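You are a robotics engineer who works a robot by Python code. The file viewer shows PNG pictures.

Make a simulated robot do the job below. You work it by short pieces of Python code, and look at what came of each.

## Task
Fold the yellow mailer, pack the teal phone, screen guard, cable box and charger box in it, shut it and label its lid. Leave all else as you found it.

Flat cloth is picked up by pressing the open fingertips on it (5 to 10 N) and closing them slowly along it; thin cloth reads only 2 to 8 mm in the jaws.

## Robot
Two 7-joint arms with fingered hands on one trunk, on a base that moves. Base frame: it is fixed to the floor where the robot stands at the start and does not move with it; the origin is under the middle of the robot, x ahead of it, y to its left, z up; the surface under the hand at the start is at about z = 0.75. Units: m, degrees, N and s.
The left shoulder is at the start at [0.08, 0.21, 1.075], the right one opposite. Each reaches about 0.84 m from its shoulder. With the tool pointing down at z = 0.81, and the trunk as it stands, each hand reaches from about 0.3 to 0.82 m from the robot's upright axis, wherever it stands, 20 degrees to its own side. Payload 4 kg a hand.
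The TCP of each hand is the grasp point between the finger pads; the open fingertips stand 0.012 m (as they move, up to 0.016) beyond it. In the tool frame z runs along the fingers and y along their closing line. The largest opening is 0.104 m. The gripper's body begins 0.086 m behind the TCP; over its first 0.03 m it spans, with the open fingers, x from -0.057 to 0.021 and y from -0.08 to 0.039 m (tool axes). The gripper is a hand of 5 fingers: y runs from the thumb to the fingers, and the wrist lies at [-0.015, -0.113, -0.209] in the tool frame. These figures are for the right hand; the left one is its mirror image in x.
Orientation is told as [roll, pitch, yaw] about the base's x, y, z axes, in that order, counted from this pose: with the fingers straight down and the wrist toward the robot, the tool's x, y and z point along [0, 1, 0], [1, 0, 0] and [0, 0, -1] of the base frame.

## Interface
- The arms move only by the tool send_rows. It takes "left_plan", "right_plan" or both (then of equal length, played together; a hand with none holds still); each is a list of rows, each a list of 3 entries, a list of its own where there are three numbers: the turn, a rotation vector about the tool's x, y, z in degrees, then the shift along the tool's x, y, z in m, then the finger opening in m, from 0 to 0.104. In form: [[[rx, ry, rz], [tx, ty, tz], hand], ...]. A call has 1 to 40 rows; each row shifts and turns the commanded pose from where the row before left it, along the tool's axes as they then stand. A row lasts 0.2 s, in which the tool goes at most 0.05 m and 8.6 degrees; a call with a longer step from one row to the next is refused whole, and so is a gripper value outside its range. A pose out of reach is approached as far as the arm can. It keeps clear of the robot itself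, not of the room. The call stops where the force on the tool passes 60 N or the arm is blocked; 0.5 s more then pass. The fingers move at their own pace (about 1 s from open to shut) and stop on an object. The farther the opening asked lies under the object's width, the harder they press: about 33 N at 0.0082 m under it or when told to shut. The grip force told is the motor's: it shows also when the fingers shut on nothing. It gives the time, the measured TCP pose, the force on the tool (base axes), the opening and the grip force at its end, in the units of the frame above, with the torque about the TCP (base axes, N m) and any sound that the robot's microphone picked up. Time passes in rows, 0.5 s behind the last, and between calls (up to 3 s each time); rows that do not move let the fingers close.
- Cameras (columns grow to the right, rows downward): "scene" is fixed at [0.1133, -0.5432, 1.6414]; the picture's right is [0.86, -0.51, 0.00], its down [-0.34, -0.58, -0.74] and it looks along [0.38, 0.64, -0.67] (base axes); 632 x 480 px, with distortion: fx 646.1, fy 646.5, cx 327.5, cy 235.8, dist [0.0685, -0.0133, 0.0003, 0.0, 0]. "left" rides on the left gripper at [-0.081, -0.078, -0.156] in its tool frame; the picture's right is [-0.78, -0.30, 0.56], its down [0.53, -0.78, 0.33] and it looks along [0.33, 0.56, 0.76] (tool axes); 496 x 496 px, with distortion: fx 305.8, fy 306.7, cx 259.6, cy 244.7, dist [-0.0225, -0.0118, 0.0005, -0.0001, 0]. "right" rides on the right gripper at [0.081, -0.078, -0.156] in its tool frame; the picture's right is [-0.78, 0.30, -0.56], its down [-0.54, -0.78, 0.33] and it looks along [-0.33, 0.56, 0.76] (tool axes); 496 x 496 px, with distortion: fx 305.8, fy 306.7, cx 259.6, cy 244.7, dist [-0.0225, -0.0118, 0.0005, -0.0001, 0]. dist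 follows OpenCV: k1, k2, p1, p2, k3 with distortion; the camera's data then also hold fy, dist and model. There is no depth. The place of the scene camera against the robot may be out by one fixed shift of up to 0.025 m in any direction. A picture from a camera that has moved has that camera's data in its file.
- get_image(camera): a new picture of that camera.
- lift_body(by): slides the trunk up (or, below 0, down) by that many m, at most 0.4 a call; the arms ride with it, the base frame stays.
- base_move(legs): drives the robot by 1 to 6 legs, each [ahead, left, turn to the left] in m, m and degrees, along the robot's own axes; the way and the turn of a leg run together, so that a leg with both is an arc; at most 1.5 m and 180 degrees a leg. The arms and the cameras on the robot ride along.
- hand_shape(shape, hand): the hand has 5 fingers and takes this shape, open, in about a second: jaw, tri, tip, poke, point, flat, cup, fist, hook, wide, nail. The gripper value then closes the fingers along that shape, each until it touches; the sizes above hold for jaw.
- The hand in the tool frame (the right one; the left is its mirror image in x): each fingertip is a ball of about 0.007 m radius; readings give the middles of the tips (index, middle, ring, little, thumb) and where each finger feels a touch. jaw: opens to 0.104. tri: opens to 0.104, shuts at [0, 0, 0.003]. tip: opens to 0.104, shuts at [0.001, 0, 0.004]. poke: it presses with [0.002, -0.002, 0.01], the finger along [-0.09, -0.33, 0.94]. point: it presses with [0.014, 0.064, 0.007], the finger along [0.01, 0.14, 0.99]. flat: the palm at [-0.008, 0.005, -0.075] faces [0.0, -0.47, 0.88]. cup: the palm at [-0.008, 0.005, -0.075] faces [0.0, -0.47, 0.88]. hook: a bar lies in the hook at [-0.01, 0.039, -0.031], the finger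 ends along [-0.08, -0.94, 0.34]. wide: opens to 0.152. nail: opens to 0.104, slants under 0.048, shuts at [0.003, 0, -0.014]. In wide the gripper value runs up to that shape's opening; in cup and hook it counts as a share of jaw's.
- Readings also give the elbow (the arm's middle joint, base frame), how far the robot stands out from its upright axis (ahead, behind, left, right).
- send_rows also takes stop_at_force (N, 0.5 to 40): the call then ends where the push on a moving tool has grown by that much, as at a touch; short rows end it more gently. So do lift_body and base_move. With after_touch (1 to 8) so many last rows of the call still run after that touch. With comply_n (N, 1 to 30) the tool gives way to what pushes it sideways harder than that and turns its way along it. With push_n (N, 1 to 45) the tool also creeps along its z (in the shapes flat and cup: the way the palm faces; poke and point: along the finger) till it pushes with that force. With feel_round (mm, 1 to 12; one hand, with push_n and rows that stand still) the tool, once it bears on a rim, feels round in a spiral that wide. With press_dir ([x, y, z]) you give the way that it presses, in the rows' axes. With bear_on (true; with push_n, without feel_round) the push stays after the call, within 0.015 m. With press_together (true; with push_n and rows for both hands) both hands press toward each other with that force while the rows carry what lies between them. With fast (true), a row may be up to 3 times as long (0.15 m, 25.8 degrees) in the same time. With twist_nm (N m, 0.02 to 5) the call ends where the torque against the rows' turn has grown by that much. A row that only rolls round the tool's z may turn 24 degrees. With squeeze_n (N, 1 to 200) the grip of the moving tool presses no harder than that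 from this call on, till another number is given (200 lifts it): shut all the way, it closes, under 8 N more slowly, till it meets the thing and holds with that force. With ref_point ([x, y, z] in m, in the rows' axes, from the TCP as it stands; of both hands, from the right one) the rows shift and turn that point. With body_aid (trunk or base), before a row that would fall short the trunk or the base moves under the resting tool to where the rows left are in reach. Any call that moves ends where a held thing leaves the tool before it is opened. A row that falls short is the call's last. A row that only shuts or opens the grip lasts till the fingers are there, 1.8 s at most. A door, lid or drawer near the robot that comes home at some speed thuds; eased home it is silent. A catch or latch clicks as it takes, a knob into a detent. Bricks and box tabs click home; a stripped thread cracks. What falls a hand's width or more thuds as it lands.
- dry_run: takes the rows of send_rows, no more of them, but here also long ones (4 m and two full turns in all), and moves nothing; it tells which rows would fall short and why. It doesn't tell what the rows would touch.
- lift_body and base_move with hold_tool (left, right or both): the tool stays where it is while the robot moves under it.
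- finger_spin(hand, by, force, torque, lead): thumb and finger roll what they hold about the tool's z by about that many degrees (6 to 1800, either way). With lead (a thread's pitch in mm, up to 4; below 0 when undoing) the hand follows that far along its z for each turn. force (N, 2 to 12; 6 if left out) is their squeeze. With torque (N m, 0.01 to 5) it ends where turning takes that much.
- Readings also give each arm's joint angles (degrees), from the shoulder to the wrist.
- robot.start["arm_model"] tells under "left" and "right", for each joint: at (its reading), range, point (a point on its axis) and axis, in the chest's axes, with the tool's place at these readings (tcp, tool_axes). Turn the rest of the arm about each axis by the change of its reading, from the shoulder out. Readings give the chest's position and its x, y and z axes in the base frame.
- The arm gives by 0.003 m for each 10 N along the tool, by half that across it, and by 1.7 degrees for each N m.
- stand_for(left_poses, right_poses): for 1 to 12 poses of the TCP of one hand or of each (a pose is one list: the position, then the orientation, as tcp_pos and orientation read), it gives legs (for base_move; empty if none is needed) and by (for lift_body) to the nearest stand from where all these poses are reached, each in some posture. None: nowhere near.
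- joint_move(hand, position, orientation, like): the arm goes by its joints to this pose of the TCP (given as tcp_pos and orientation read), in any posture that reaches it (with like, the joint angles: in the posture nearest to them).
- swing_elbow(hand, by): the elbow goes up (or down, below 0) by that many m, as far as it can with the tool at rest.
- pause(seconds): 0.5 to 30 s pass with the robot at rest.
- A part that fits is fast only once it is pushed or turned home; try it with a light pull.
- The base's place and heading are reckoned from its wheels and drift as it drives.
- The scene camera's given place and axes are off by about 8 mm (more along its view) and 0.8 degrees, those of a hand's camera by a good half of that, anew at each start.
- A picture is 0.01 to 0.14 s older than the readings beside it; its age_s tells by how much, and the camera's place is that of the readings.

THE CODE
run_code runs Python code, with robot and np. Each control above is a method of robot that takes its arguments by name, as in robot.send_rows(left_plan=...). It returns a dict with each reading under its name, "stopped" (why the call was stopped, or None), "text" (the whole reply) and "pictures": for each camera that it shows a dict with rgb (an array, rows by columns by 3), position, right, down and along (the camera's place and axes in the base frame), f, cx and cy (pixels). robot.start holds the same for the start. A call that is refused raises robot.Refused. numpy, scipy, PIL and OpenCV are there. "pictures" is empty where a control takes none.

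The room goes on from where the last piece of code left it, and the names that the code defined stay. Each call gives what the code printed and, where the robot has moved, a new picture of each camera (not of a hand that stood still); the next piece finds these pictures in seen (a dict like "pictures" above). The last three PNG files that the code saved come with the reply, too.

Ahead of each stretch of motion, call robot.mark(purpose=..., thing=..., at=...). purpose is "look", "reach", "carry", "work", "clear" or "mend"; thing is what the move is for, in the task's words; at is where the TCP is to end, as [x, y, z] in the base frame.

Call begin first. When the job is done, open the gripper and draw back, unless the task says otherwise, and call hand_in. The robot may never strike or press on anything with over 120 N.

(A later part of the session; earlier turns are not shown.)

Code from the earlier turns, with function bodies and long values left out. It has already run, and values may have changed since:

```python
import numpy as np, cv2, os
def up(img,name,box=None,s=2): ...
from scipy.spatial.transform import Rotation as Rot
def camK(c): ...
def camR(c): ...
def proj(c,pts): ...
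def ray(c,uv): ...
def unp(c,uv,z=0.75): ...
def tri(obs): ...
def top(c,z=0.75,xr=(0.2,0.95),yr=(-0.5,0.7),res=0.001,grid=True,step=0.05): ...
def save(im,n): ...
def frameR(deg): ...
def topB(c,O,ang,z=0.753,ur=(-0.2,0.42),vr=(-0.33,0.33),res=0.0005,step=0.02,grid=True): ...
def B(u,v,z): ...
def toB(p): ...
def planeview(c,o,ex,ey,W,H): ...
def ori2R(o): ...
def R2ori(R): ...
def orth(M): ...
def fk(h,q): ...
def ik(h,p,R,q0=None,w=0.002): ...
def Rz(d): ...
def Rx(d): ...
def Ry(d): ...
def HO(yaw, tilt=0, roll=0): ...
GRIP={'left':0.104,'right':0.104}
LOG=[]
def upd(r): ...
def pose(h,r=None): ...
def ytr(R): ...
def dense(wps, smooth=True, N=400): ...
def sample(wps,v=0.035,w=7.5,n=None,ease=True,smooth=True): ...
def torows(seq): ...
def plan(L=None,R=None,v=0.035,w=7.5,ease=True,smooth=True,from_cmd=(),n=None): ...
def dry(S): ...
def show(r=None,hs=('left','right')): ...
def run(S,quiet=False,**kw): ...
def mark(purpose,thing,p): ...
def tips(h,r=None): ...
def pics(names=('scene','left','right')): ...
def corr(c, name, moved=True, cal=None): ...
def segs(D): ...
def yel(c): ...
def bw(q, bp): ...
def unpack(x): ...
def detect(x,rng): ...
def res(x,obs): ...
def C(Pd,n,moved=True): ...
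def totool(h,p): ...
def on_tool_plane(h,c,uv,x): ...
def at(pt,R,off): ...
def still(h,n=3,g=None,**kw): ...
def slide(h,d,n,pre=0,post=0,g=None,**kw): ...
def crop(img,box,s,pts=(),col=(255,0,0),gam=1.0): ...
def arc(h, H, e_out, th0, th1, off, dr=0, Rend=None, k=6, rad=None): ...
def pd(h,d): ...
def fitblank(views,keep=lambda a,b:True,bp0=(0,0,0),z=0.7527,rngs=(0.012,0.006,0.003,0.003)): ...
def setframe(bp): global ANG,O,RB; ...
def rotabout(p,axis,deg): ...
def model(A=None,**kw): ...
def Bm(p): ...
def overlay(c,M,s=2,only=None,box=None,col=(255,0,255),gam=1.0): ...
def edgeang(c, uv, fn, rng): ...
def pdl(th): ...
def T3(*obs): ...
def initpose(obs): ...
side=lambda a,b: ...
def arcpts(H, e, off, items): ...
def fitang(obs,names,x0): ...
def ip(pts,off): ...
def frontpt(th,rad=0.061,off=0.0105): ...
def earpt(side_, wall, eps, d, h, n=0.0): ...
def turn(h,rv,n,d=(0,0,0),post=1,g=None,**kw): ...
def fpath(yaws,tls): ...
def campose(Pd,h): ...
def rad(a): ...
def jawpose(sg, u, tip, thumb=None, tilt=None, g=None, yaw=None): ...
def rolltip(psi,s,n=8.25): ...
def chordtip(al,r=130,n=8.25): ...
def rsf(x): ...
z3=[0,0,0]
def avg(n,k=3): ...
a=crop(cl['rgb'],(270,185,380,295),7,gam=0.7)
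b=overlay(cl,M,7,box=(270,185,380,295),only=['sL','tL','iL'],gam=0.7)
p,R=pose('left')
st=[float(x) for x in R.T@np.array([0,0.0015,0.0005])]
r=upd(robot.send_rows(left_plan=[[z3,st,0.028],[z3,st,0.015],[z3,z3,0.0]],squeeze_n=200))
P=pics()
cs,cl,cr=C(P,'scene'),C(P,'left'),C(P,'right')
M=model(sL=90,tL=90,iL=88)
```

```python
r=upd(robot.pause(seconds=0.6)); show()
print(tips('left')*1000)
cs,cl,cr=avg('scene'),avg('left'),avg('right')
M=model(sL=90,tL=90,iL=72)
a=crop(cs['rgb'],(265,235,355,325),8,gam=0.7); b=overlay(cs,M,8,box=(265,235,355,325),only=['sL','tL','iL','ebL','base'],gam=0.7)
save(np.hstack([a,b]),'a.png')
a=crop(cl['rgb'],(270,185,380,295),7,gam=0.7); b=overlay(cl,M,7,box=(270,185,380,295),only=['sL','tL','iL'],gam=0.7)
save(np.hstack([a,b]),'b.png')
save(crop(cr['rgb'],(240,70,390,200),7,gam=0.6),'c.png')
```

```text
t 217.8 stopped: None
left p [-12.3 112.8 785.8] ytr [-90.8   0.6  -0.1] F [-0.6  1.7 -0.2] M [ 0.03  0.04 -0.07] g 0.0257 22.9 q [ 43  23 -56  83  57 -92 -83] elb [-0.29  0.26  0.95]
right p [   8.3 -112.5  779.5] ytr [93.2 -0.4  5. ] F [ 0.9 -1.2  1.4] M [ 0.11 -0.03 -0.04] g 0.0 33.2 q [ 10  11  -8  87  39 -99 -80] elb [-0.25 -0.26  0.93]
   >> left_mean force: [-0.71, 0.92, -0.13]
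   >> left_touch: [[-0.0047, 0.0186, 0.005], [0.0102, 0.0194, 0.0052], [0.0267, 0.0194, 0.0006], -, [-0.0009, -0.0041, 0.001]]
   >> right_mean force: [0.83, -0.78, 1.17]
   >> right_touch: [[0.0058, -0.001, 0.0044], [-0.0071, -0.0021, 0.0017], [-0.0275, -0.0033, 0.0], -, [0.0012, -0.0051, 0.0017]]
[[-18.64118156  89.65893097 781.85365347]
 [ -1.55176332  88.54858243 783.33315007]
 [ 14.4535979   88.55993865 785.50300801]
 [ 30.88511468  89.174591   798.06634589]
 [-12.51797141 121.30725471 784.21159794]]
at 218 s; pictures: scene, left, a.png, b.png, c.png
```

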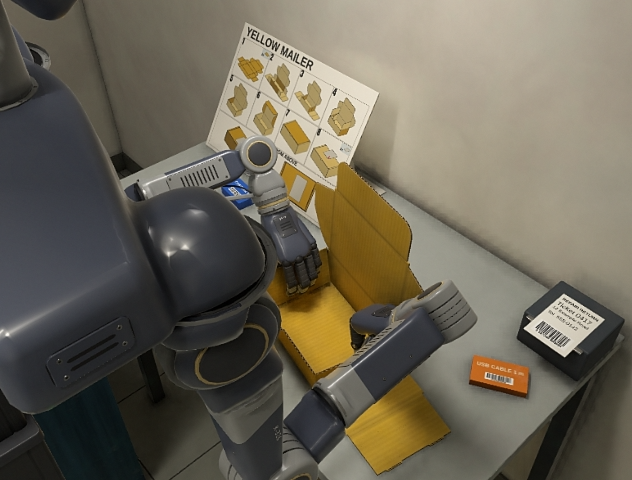

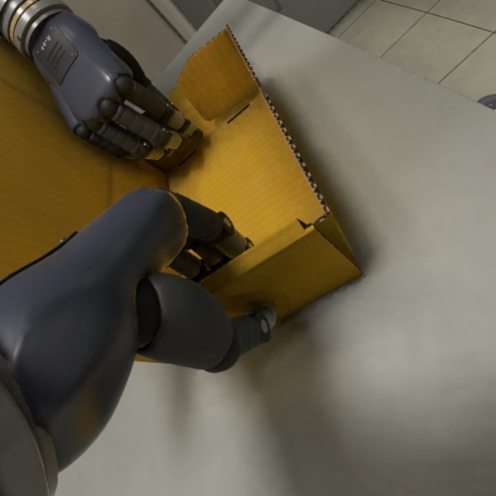

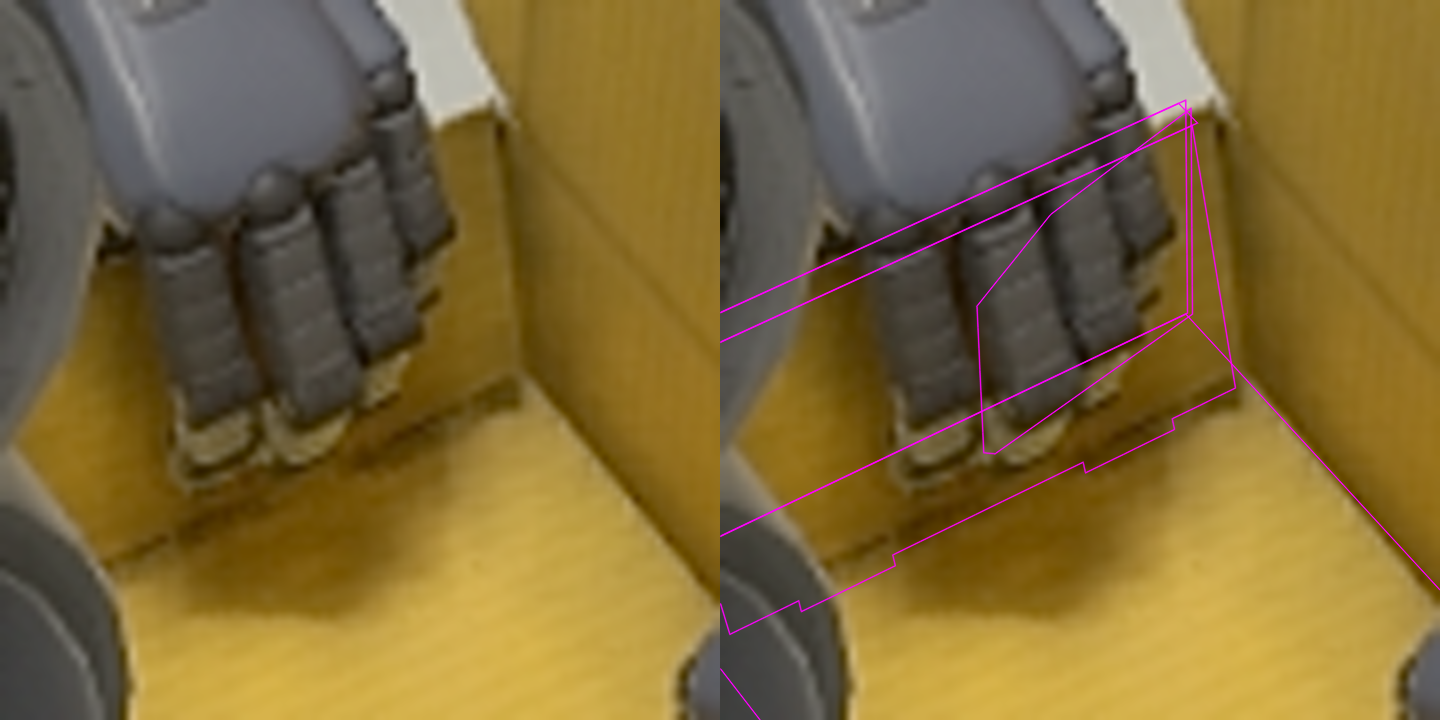

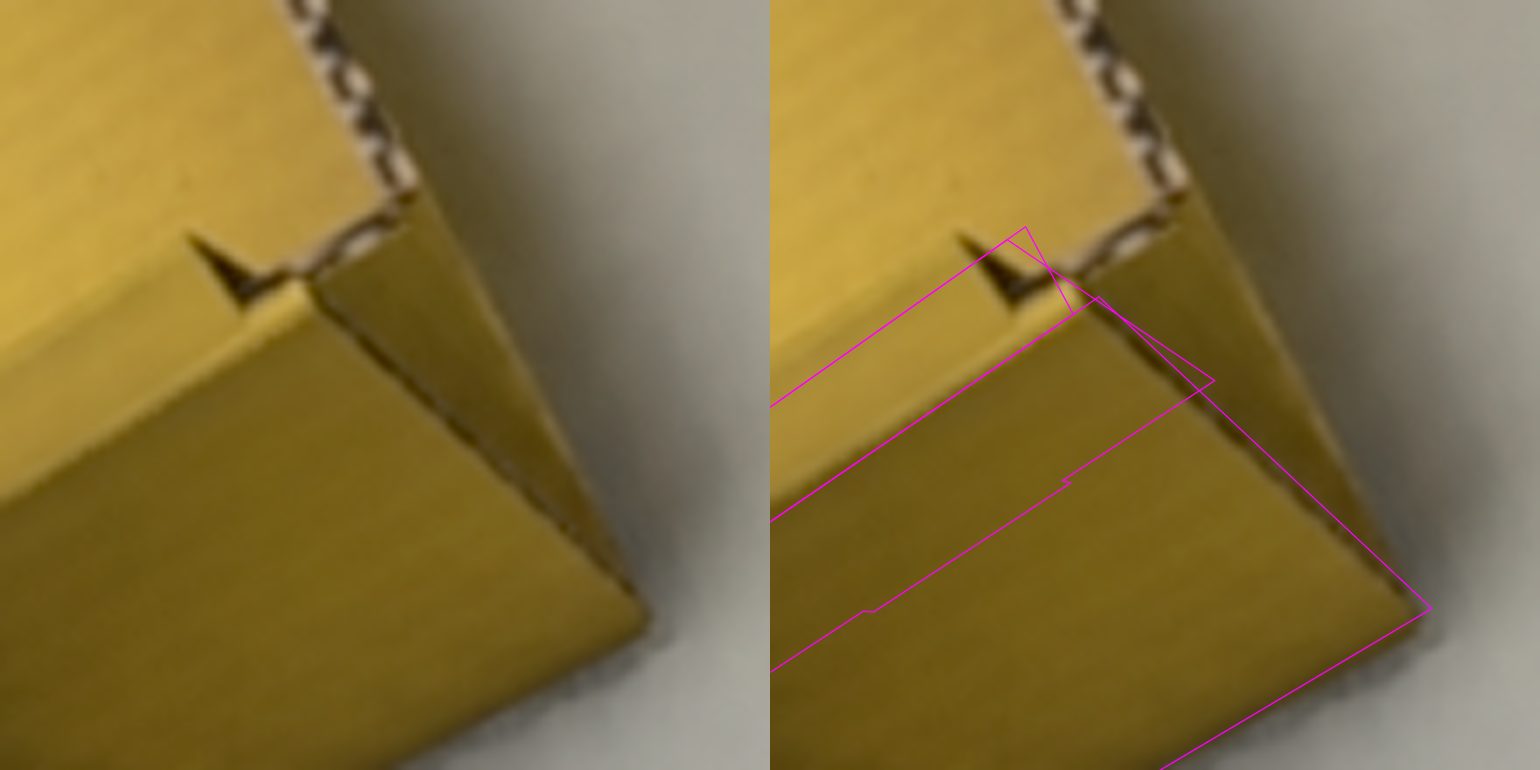

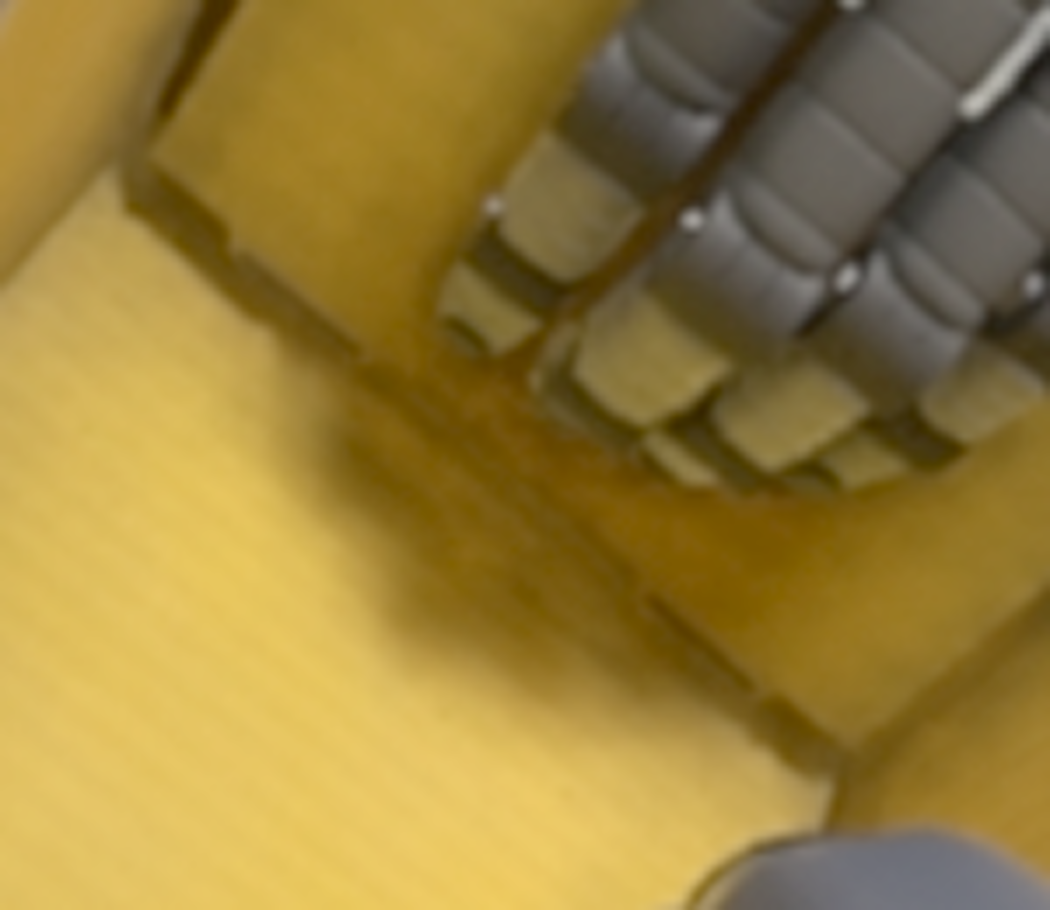

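```python
r=upd(robot.pause(seconds=1.5)); show()
print(tips('left')*1000)
cs,cl,cr=avg('scene',2),avg('left',2),avg('right',2)
a=crop(cs['rgb'],(265,235,355,325),8,gam=0.7); b=crop(cl['rgb'],(270,185,390,305),6,gam=0.7)
save(np.hstack([a,b]),'a.png')
save(crop(cr['rgb'],(230,0,450,210),5,gam=0.6),'c.png')
```

```text
t 219.4 stopped: None
left p [-12.3 112.8 785.8] ytr [-91.    0.6  -0.1] F [-1.2  0.7  0. ] M [ 0.02  0.02 -0.13] g 0.0213 32.7 q [ 43  23 -56  83  57 -92 -83] elb [-0.29  0.26  0.95]
right p [   8.3 -112.7  779.4] ytr [93.1 -0.3  5.2] F [ 1.1 -0.8  0.9] M [ 0.08 -0.04 -0.03] g 0.0 33.4 q [ 10  11  -8  87  39 -98 -80] elb [-0.24 -0.25  0.93]
   >> left_mean force: [-0.9, 1.6, -0.06]
   >> left_touch: [[-0.0049, 0.0176, 0.0044], [0.0108, 0.0182, 0.0041], [0.0266, 0.0179, 0.0006], -, [-0.0002, -0.0025, 0.0]]
   >> right_mean force: [0.5, -0.88, 1.18]
   >> right_touch: [[0.006, -0.0009, 0.0035], [-0.0082, -0.0033, 0.002], [-0.0262, -0.0035, -0.0013], -, [0.0002, -0.0044, 0.0015]]
[[-17.193761    91.26512455 782.73423005]
 [ -1.81019454  90.11206029 783.11675553]
 [ 14.00496274  90.6697297  785.18068509]
 [ 30.63438951  91.01954093 797.34579082]
 [-12.80852976 120.11207168 784.12469328]]
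at 219 s; pictures: scene, left, a.png, c.png
```

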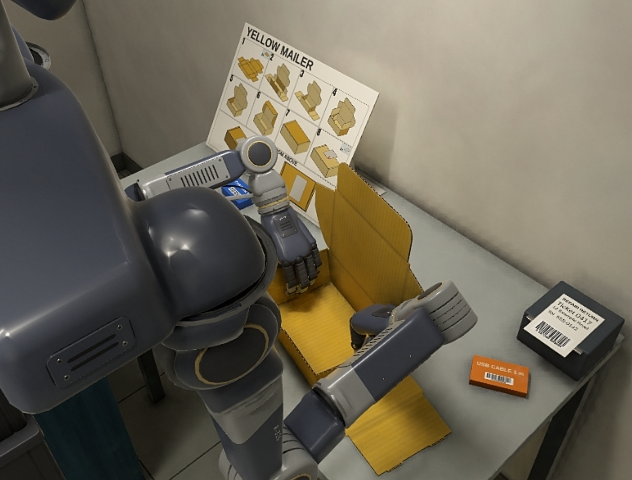

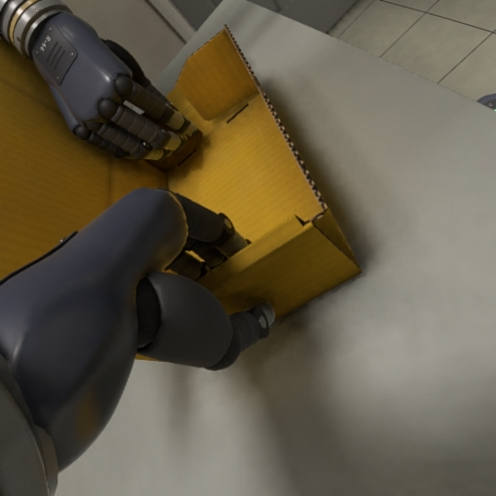

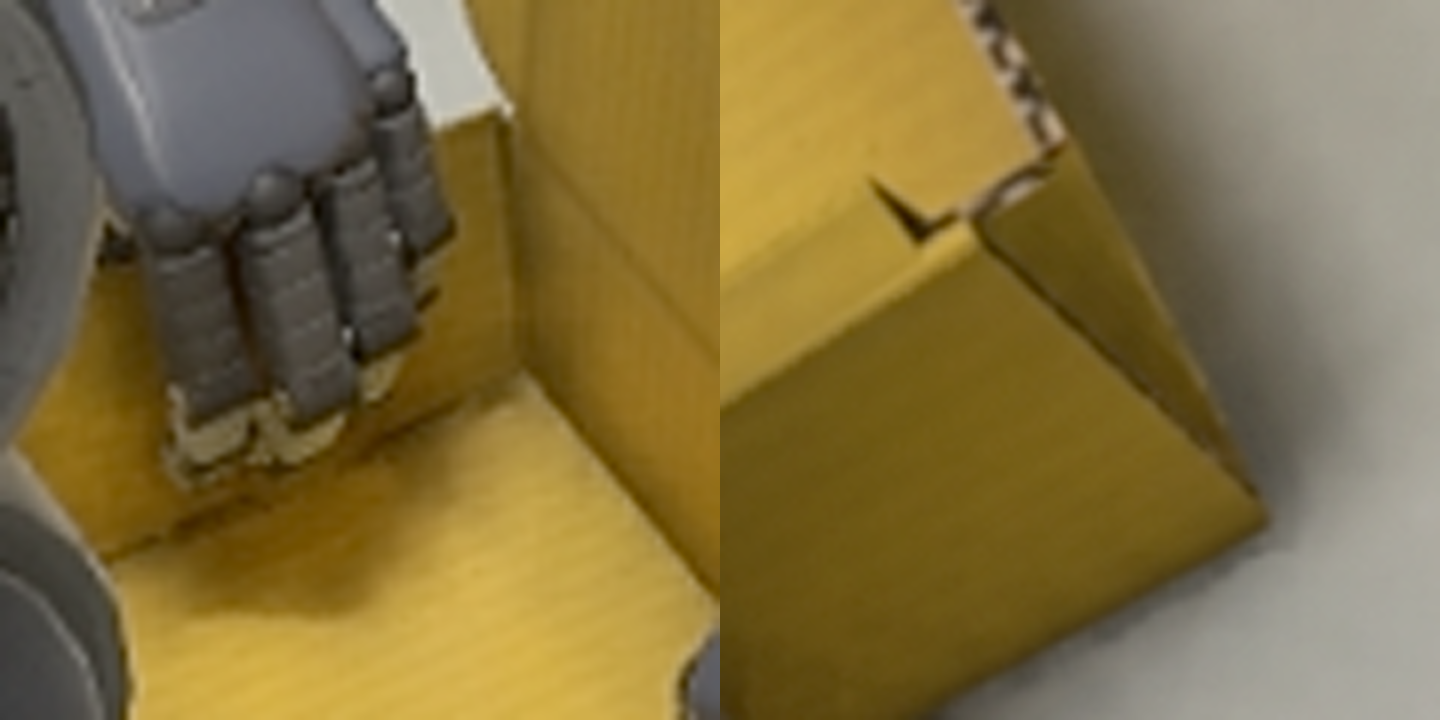

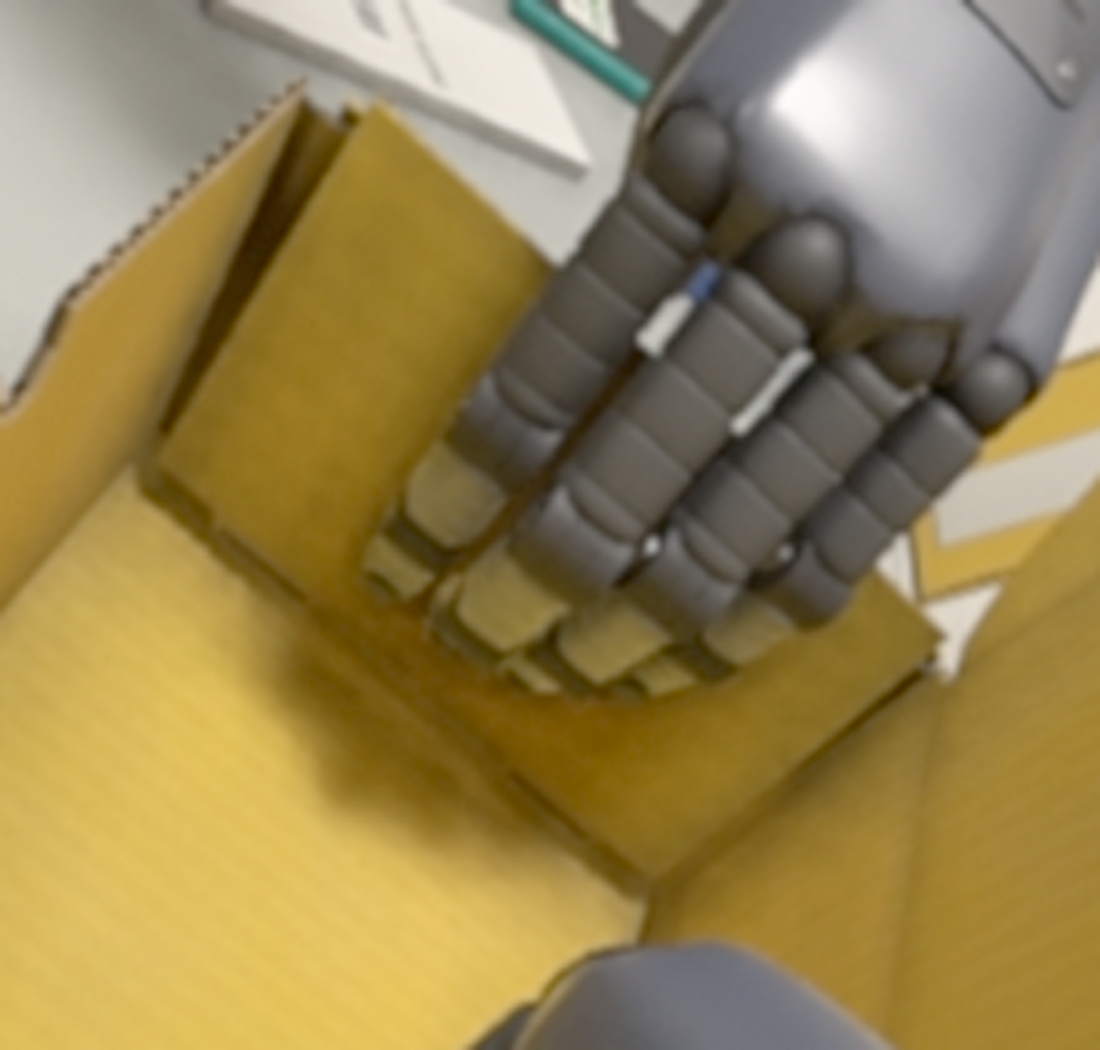

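```python
p,R=pose('left')
rv=[float(x) for x in R.T@np.array([-1.3,0,0])]
print('check tilt sign',ytr(R@Rot.from_rotvec(np.array(rv)*3,degrees=True).as_matrix()))
rows=[[z3,z3,0.0245],[z3,z3,0.0]]+[[rv,z3,0.0]]*3+[[z3,z3,0.0]]*4
mark('work','yellow mailer',(-0.012,0.113,0.786))
r=upd(robot.send_rows(left_plan=rows,squeeze_n=200)); LOG.append(r); show()
print(tips('left')*1000)
cs,cl,cr=avg('scene',2),avg('left',2),avg('right',2)
a=crop(cs['rgb'],(265,235,355,325),8,gam=0.7); b=crop(cl['rgb'],(270,185,390,305),6,gam=0.7)
save(np.hstack([a,b]),'a.png')
save(crop(cr['rgb'],(230,0,450,210),5,gam=0.6),'c.png')
```

```text
check tilt sign [-91.    4.5  -0. ]
t 221.6 stopped: None
left p [-13.1 112.7 784.7] ytr [-90.9   4.2  -0.1] F [-1.2  2.5 -0.2] M [ 0.16  0.06 -0.23] g 0.019 33.1 q [ 44  23 -55  81  60 -93 -86] elb [-0.3   0.26  0.94]
right p [   8.8 -112.5  779.5] ytr [93.  -0.3  5.1] F [ 1.2 -3.2  1.8] M [ 0.07 -0.07 -0.04] g 0.0 33.2 q [ 10  11  -8  87  39 -98 -79] elb [-0.24 -0.25  0.93]
   >> left_mean force: [-1.74, 1.69, 0.27]
   >> left_touch: [[-0.0053, 0.0151, 0.0031], [0.0109, 0.016, 0.0031], [0.0267, 0.0164, 0.0002], [0.0428, 0.015, -0.0115], [0.0008, 0.0009, -0.0004]]
   >> right_mean force: [1.5, -1.66, 1.25]
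   >> right_touch: [[0.0064, -0.001, 0.0043], [-0.0088, -0.003, 0.0021], [-0.0263, -0.0053, -0.0001], -, [0.0011, -0.0049, 0.0004]]
   >> left joints allow a turn about the tool's z of: [130.0, -200.0]
[[-17.52821113  93.64778931 782.89993709]
 [ -2.55330134  91.77759104 783.69645148]
 [ 13.24920921  91.46710231 786.78259097]
 [ 28.89321047  92.96386468 798.05889032]
 [-13.49063762 115.78667344 784.77285173]]
at 222 s; pictures: scene, left, a.png, c.png
```

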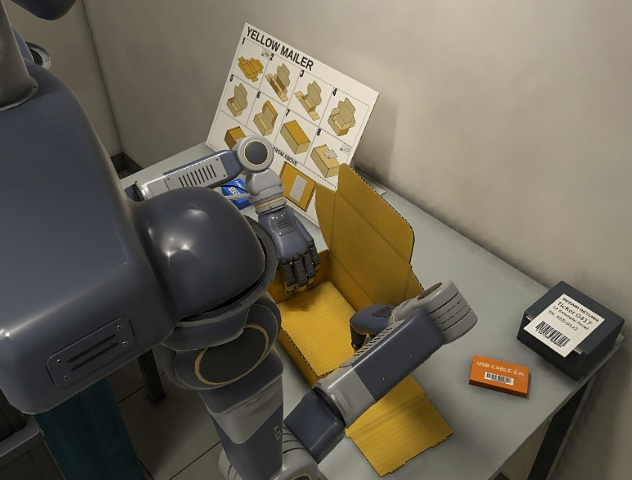

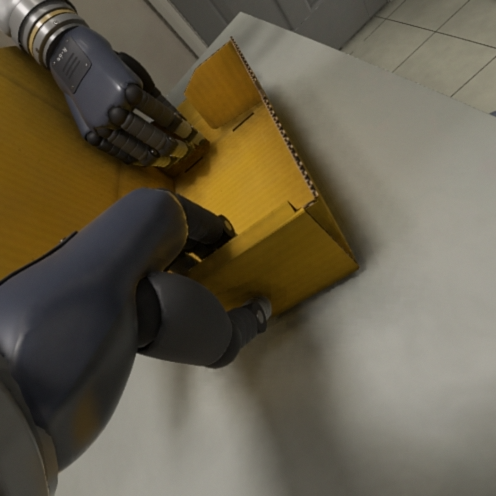

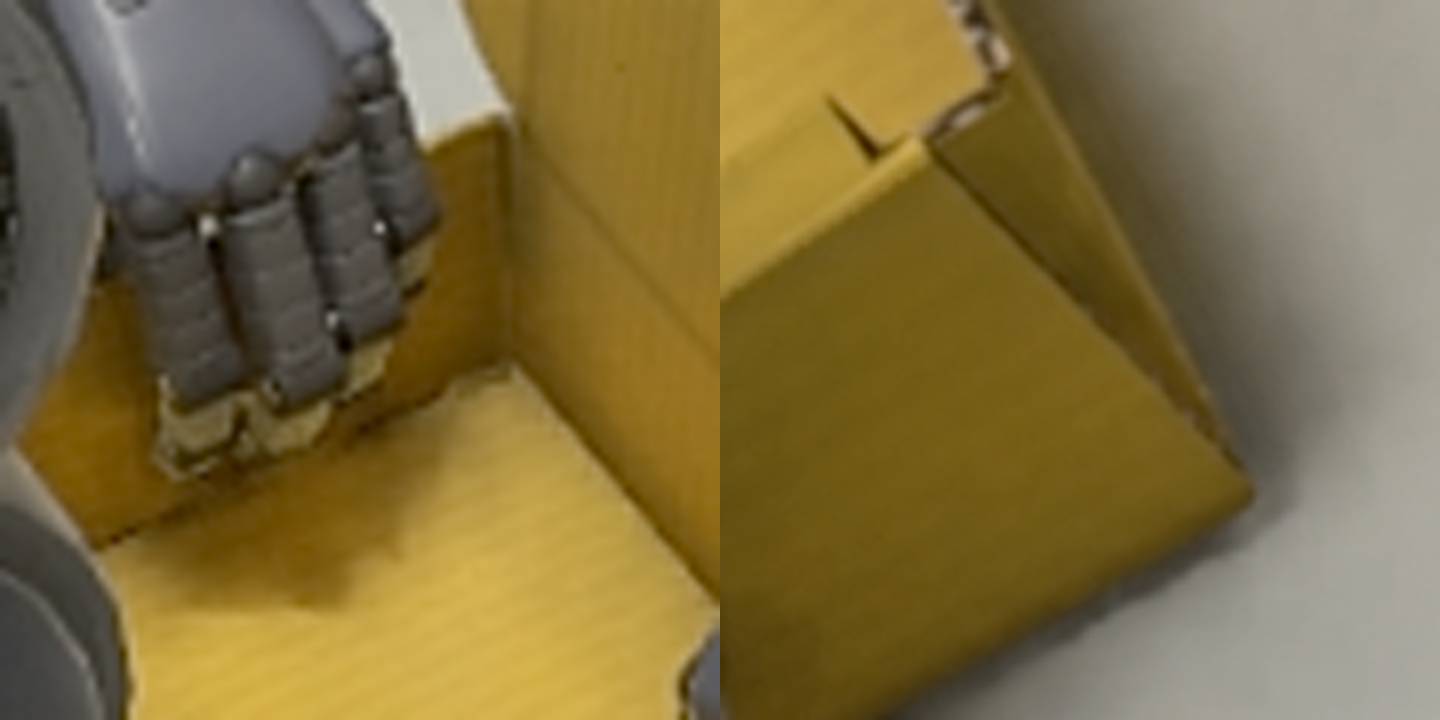

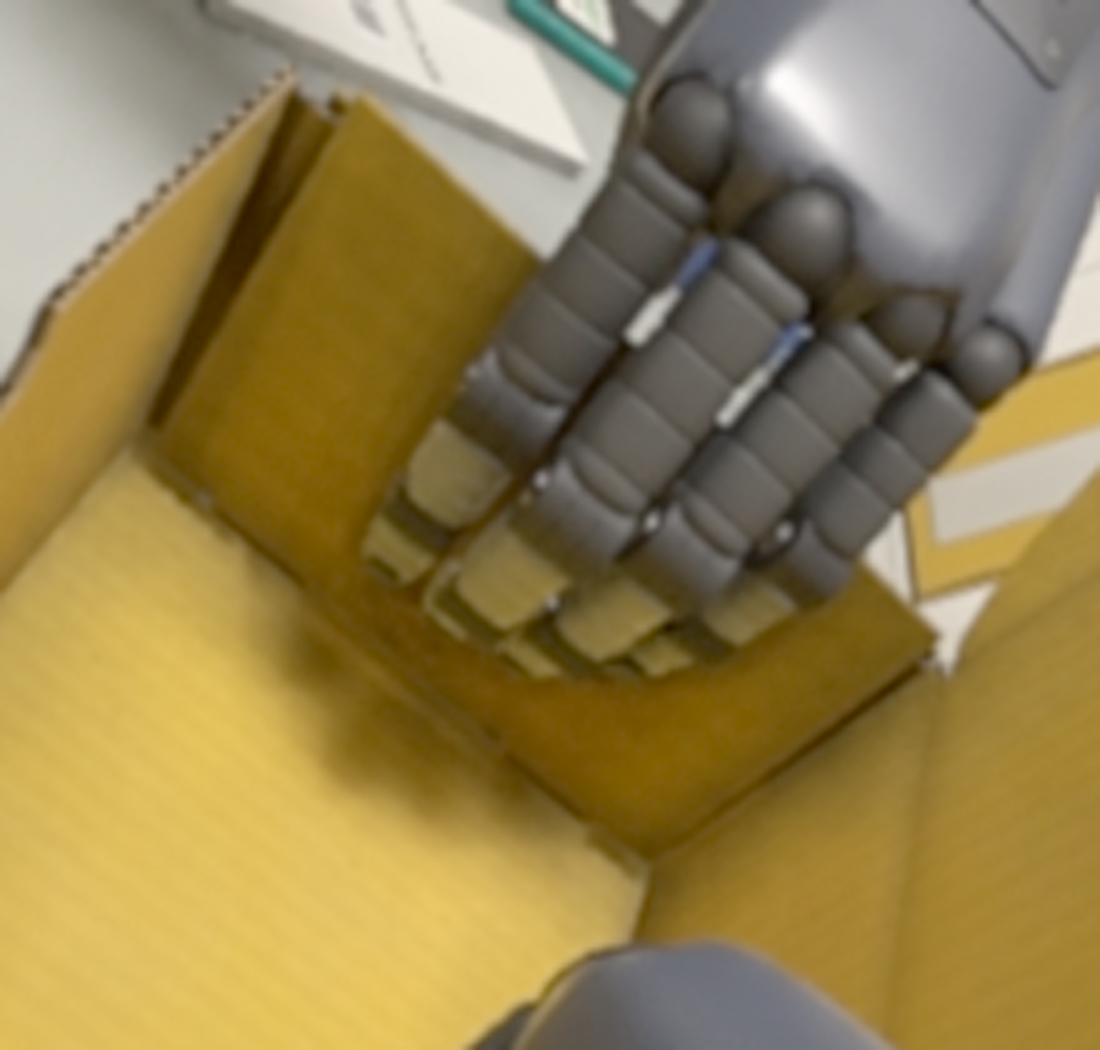

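```python
p,R=pose('left')
st=[float(x) for x in R.T@np.array([0,-0.002,-0.0007])]
rv=[float(x) for x in R.T@np.array([1.0,0,0])]
rows=[[z3,z3,0.0225],[rv,st,0.0],[rv,st,0.0]]+[[z3,z3,0.0]]*6
mark('work','yellow mailer',(-0.013,0.109,0.783))
r=upd(robot.send_rows(left_plan=rows,squeeze_n=200)); LOG.append(r); show()
print(tips('left')*1000, r['left_fingertips'])
cs,cl,cr=avg('scene',2),avg('left',2),avg('right',2)
a=crop(cs['rgb'],(265,235,355,325),8,gam=0.7); b=crop(cl['rgb'],(270,185,390,305),6,gam=0.7)
save(np.hstack([a,b]),'a.png')
save(crop(cr['rgb'],(230,0,450,210),5,gam=0.6),'c.png')
```

```text
t 223.7 stopped: None
left p [-11.4 109.4 786. ] ytr [-91.1   2.6   0. ] F [-1.3  4.2 -0.6] M [ 0.01  0.04 -0.22] g 0.0149 33.3 q [ 43  23 -55  82  58 -92 -85] elb [-0.29  0.26  0.94]
right p [   9.1 -112.8  779.8] ytr [92.9 -0.3  4.8] F [ 1.2 -3.6  1.6] M [ 0.08 -0.1  -0.1 ] g 0.0 33.3 q [ 10  11  -8  87  39 -98 -79] elb [-0.24 -0.25  0.93]
   >> left_mean force: [-2.11, 3.47, -0.18]
   >> left_touch: [[-0.007, 0.0116, 0.0031], [0.011, 0.0133, 0.0031], [0.028, 0.0137, -0.0006], [0.0419, 0.013, -0.0127], [-0.0007, 0.002, 0.0005]]
   >> right_mean force: [1.48, -2.77, 1.95]
   >> right_touch: [[0.0077, 0.0003, 0.0041], [-0.0112, -0.004, 0.0021], [-0.025, -0.0067, -0.0021], -, [-0.0002, -0.0046, 0.002]]
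   >> left joints allow a turn about the tool's z of: [130.0, -200.0]
[[-1.89339905e+01  9.28599561e+01  7.83351989e+02]
 [ 5.40685664e-02  9.20373689e+01  7.83974053e+02]
 [ 1.69363704e+01  9.09220228e+01  7.86112718e+02]
 [ 3.01483511e+01  9.14498236e+01  7.98690675e+02]
 [-1.22730503e+01  1.12370056e+02  7.85764014e+02]] [[-0.0072, 0.0165, 0.0034], [0.0118, 0.017, 0.0028], [0.0287, 0.0179, 0.0007], [0.0419, 0.0177, -0.0119], [-0.0009, -0.003, 0.0001]]
at 224 s; pictures: scene, left, a.png, c.png
```

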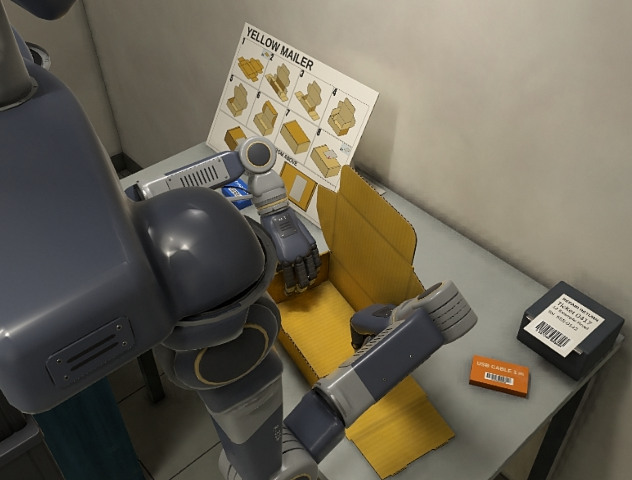

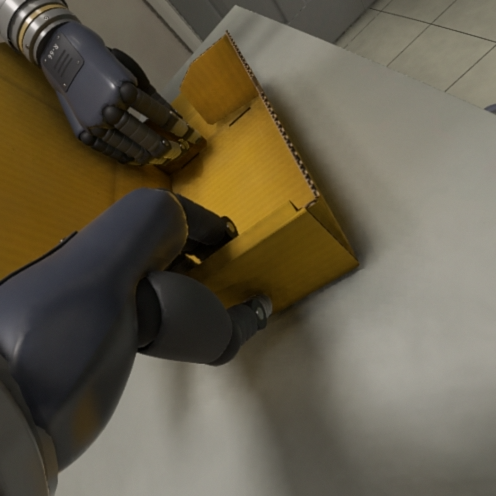

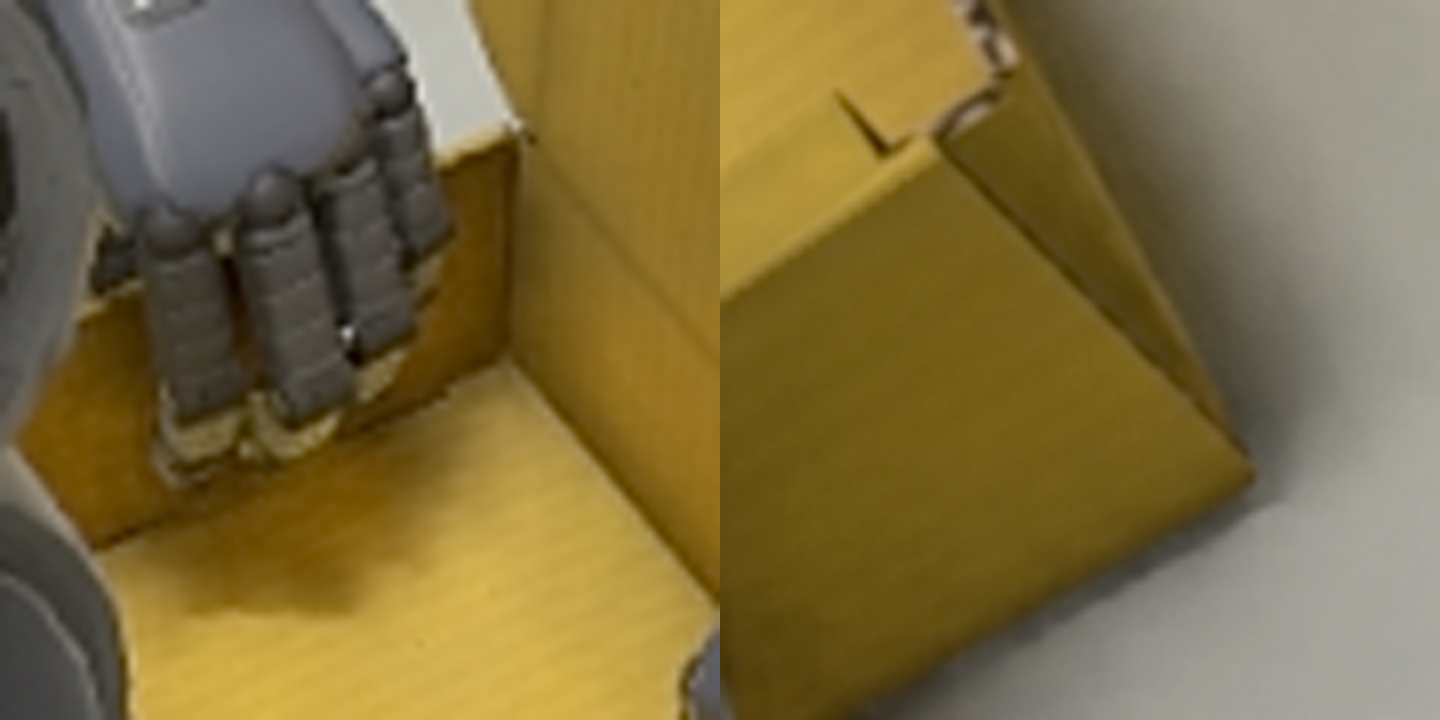

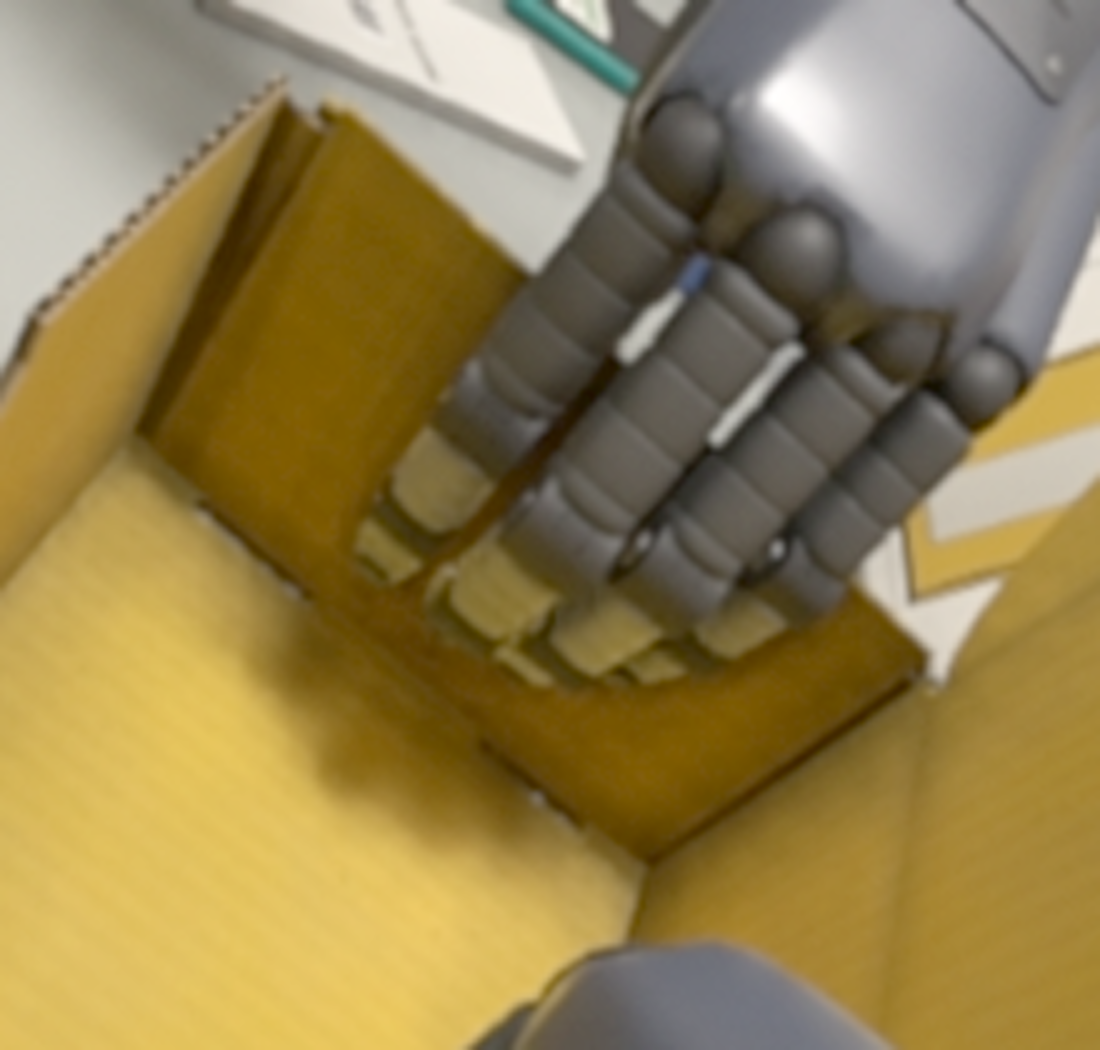

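```python
mark('work','yellow mailer',(-0.012,0.112,0.780))
r=turn('left',(5,0,0),5,d=(0,0.002,0),post=4,g=0.0,push_n=14,press=(0,0,-1)); show()
print(r['text'])
cs,cl,cr=avg('scene',2),avg('left',2),avg('right',2)
a=crop(cs['rgb'],(265,235,355,325),8,gam=0.7); b=crop(cl['rgb'],(270,185,390,305),6,gam=0.7)
save(np.hstack([a,b]),'a.png')
save(crop(cr['rgb'],(230,0,450,210),5,gam=0.6),'c.png')
```

```text
t 225.7 stopped: None
left p [-13.7 108.6 780.2] ytr [-91.3  -2.    0. ] F [-4.3  1.5 14.4] M [-0.19 -0.04 -0.24] g 0.0157 32.5 q [ 42  23 -57  83  54 -92 -82] elb [-0.29  0.26  0.94]
   >> left_mean force: [-5.31, 1.52, 14.52]
   >> left_touch: [[-0.0053, 0.0114, 0.003], [0.0119, 0.0127, 0.0027], [0.0277, 0.0119, -0.0003], [0.0426, 0.0124, -0.0123], [-0.0013, 0.003, -0.001]]
   >> right_mean force: [2.75, -2.34, 1.06]
   >> right_touch: [[0.0076, -0.001, 0.0042], [-0.0045, -0.0027, 0.0048], [-0.0251, -0.0081, -0.001], -, [0.0014, -0.0055, 0.0027]]
   >> left joints allow a turn about the tool's z of: [130.0, -100.0]
t 225.7 stopped: None
left p [-13.7 108.6 780.2] ytr [-91.3  -2.    0. ] F [-4.3  1.5 14.4] M [-0.19 -0.04 -0.24] g 0.0157 32.5 q [ 42  23 -57  83  54 -92 -82] elb [-0.29  0.26  0.94]
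right p [   9.  -112.8  780.3] ytr [93.  -0.6  4.8] F [ 3.2 -2.8  0.6] M [ 0.02 -0.13 -0.08] g 0.0 32.8 q [ 10  11  -8  87  39 -98 -80] elb [-0.25 -0.25  0.93]
   >> left_mean force: [-5.31, 1.52, 14.52]
   >> left_touch: [[-0.0053, 0.0114, 0.003], [0.0119, 0.0127, 0.0027], [0.0277, 0.0119, -0.0003], [0.0426, 0.0124, -0.0123], [-0.0013, 0.003, -0.001]]
   >> right_mean force: [2.75, -2.34, 1.06]
   >> right_touch: [[0.0076, -0.001, 0.0042], [-0.0045, -0.0027, 0.0048], [-0.0251, -0.0081, -0.001], -, [0.0014, -0.0055, 0.0027]]
   >> left joints allow a turn about the tool's z of: [130.0, -100.0]
time: 225.7
left_tcp_pos: [0.4615, 0.2003, 0.7802]
left_orientation: [0.0, 2.0, -87.9]
left_ft_force: [-4.4, 1.2, 14.4]
left_mean force: [-5.31, 1.52, 14.52]
left_moment: [-0.19, -0.05, -0.24]
left_grip_width: 0.0157
left_finger_force: 32.5
left_shape: jaw
left_fingertips: [[-0.005, 0.0161, 0.0032], [0.0113, 0.0172, 0.002], [0.0273, 0.0165, 0.0004], [0.0423, 0.0179, -0.0114], [-0.0009, -0.003, 0.0001]]
left_touch: [[-0.0053, 0.0114, 0.003], [0.0119, 0.0127, 0.0027], [0.0277, 0.0119, -0.0003], [0.0426, 0.0124, -0.0123], [-0.0013, 0.003, -0.001]]
left_joint angles: [41.5, 23.0, -56.9, 83.0, 54.1, -91.6, -82.3]
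left_elbow: [0.1768, 0.3311, 0.9426]
right_tcp_pos: [0.4971, -0.0194, 0.7803]
right_orientation: [4.8, 0.6, 96.4]
right_ft_force: [3.4, -2.6, 0.6]
right_mean force: [2.75, -2.34, 1.06]
right_moment: [0.03, -0.13, -0.08]
right_grip_width: 0.0
right_finger_force: 32.8
right_shape: jaw
right_fingertips: [[0.0067, 0.0034, 0.0043], [-0.007, 0.0016, 0.0014], [-0.0272, -0.0018, -0.0009], [-0.0407, 0.0013, -0.0121], [0.0019, -0.0106, 0.0019]]
right_touch: [[0.0076, -0.001, 0.0042], [-0.0045, -0.0027, 0.0048], [-0.0251, -0.0081, -0.001], -, [0.0014, -0.0055, 0.0027]]
right_joint angles: [10.0, 11.3, -7.9, 86.9, 38.7, -98.3, -79.5]
right_elbow: [0.2517, -0.1762, 0.9273]
left joints allow a turn about the tool's z of: [130.0, -100.0]
trunk travel left (down, up): [-0.6, 0.24]
robot x, y, heading: [0.0897, 0.0132, 11.7]
stands out: [0.481, 0.27, 0.358, 0.285]
chest position: [0.0918, 0.0141, 1.2249]
chest axes: [[0.9788, 0.2049, -0.0004], [-0.2049, 0.9788, 0.0002], [0.0004, -0.0001, 1.0]]
at 226 s; pictures: scene, left, a.png, c.png
```

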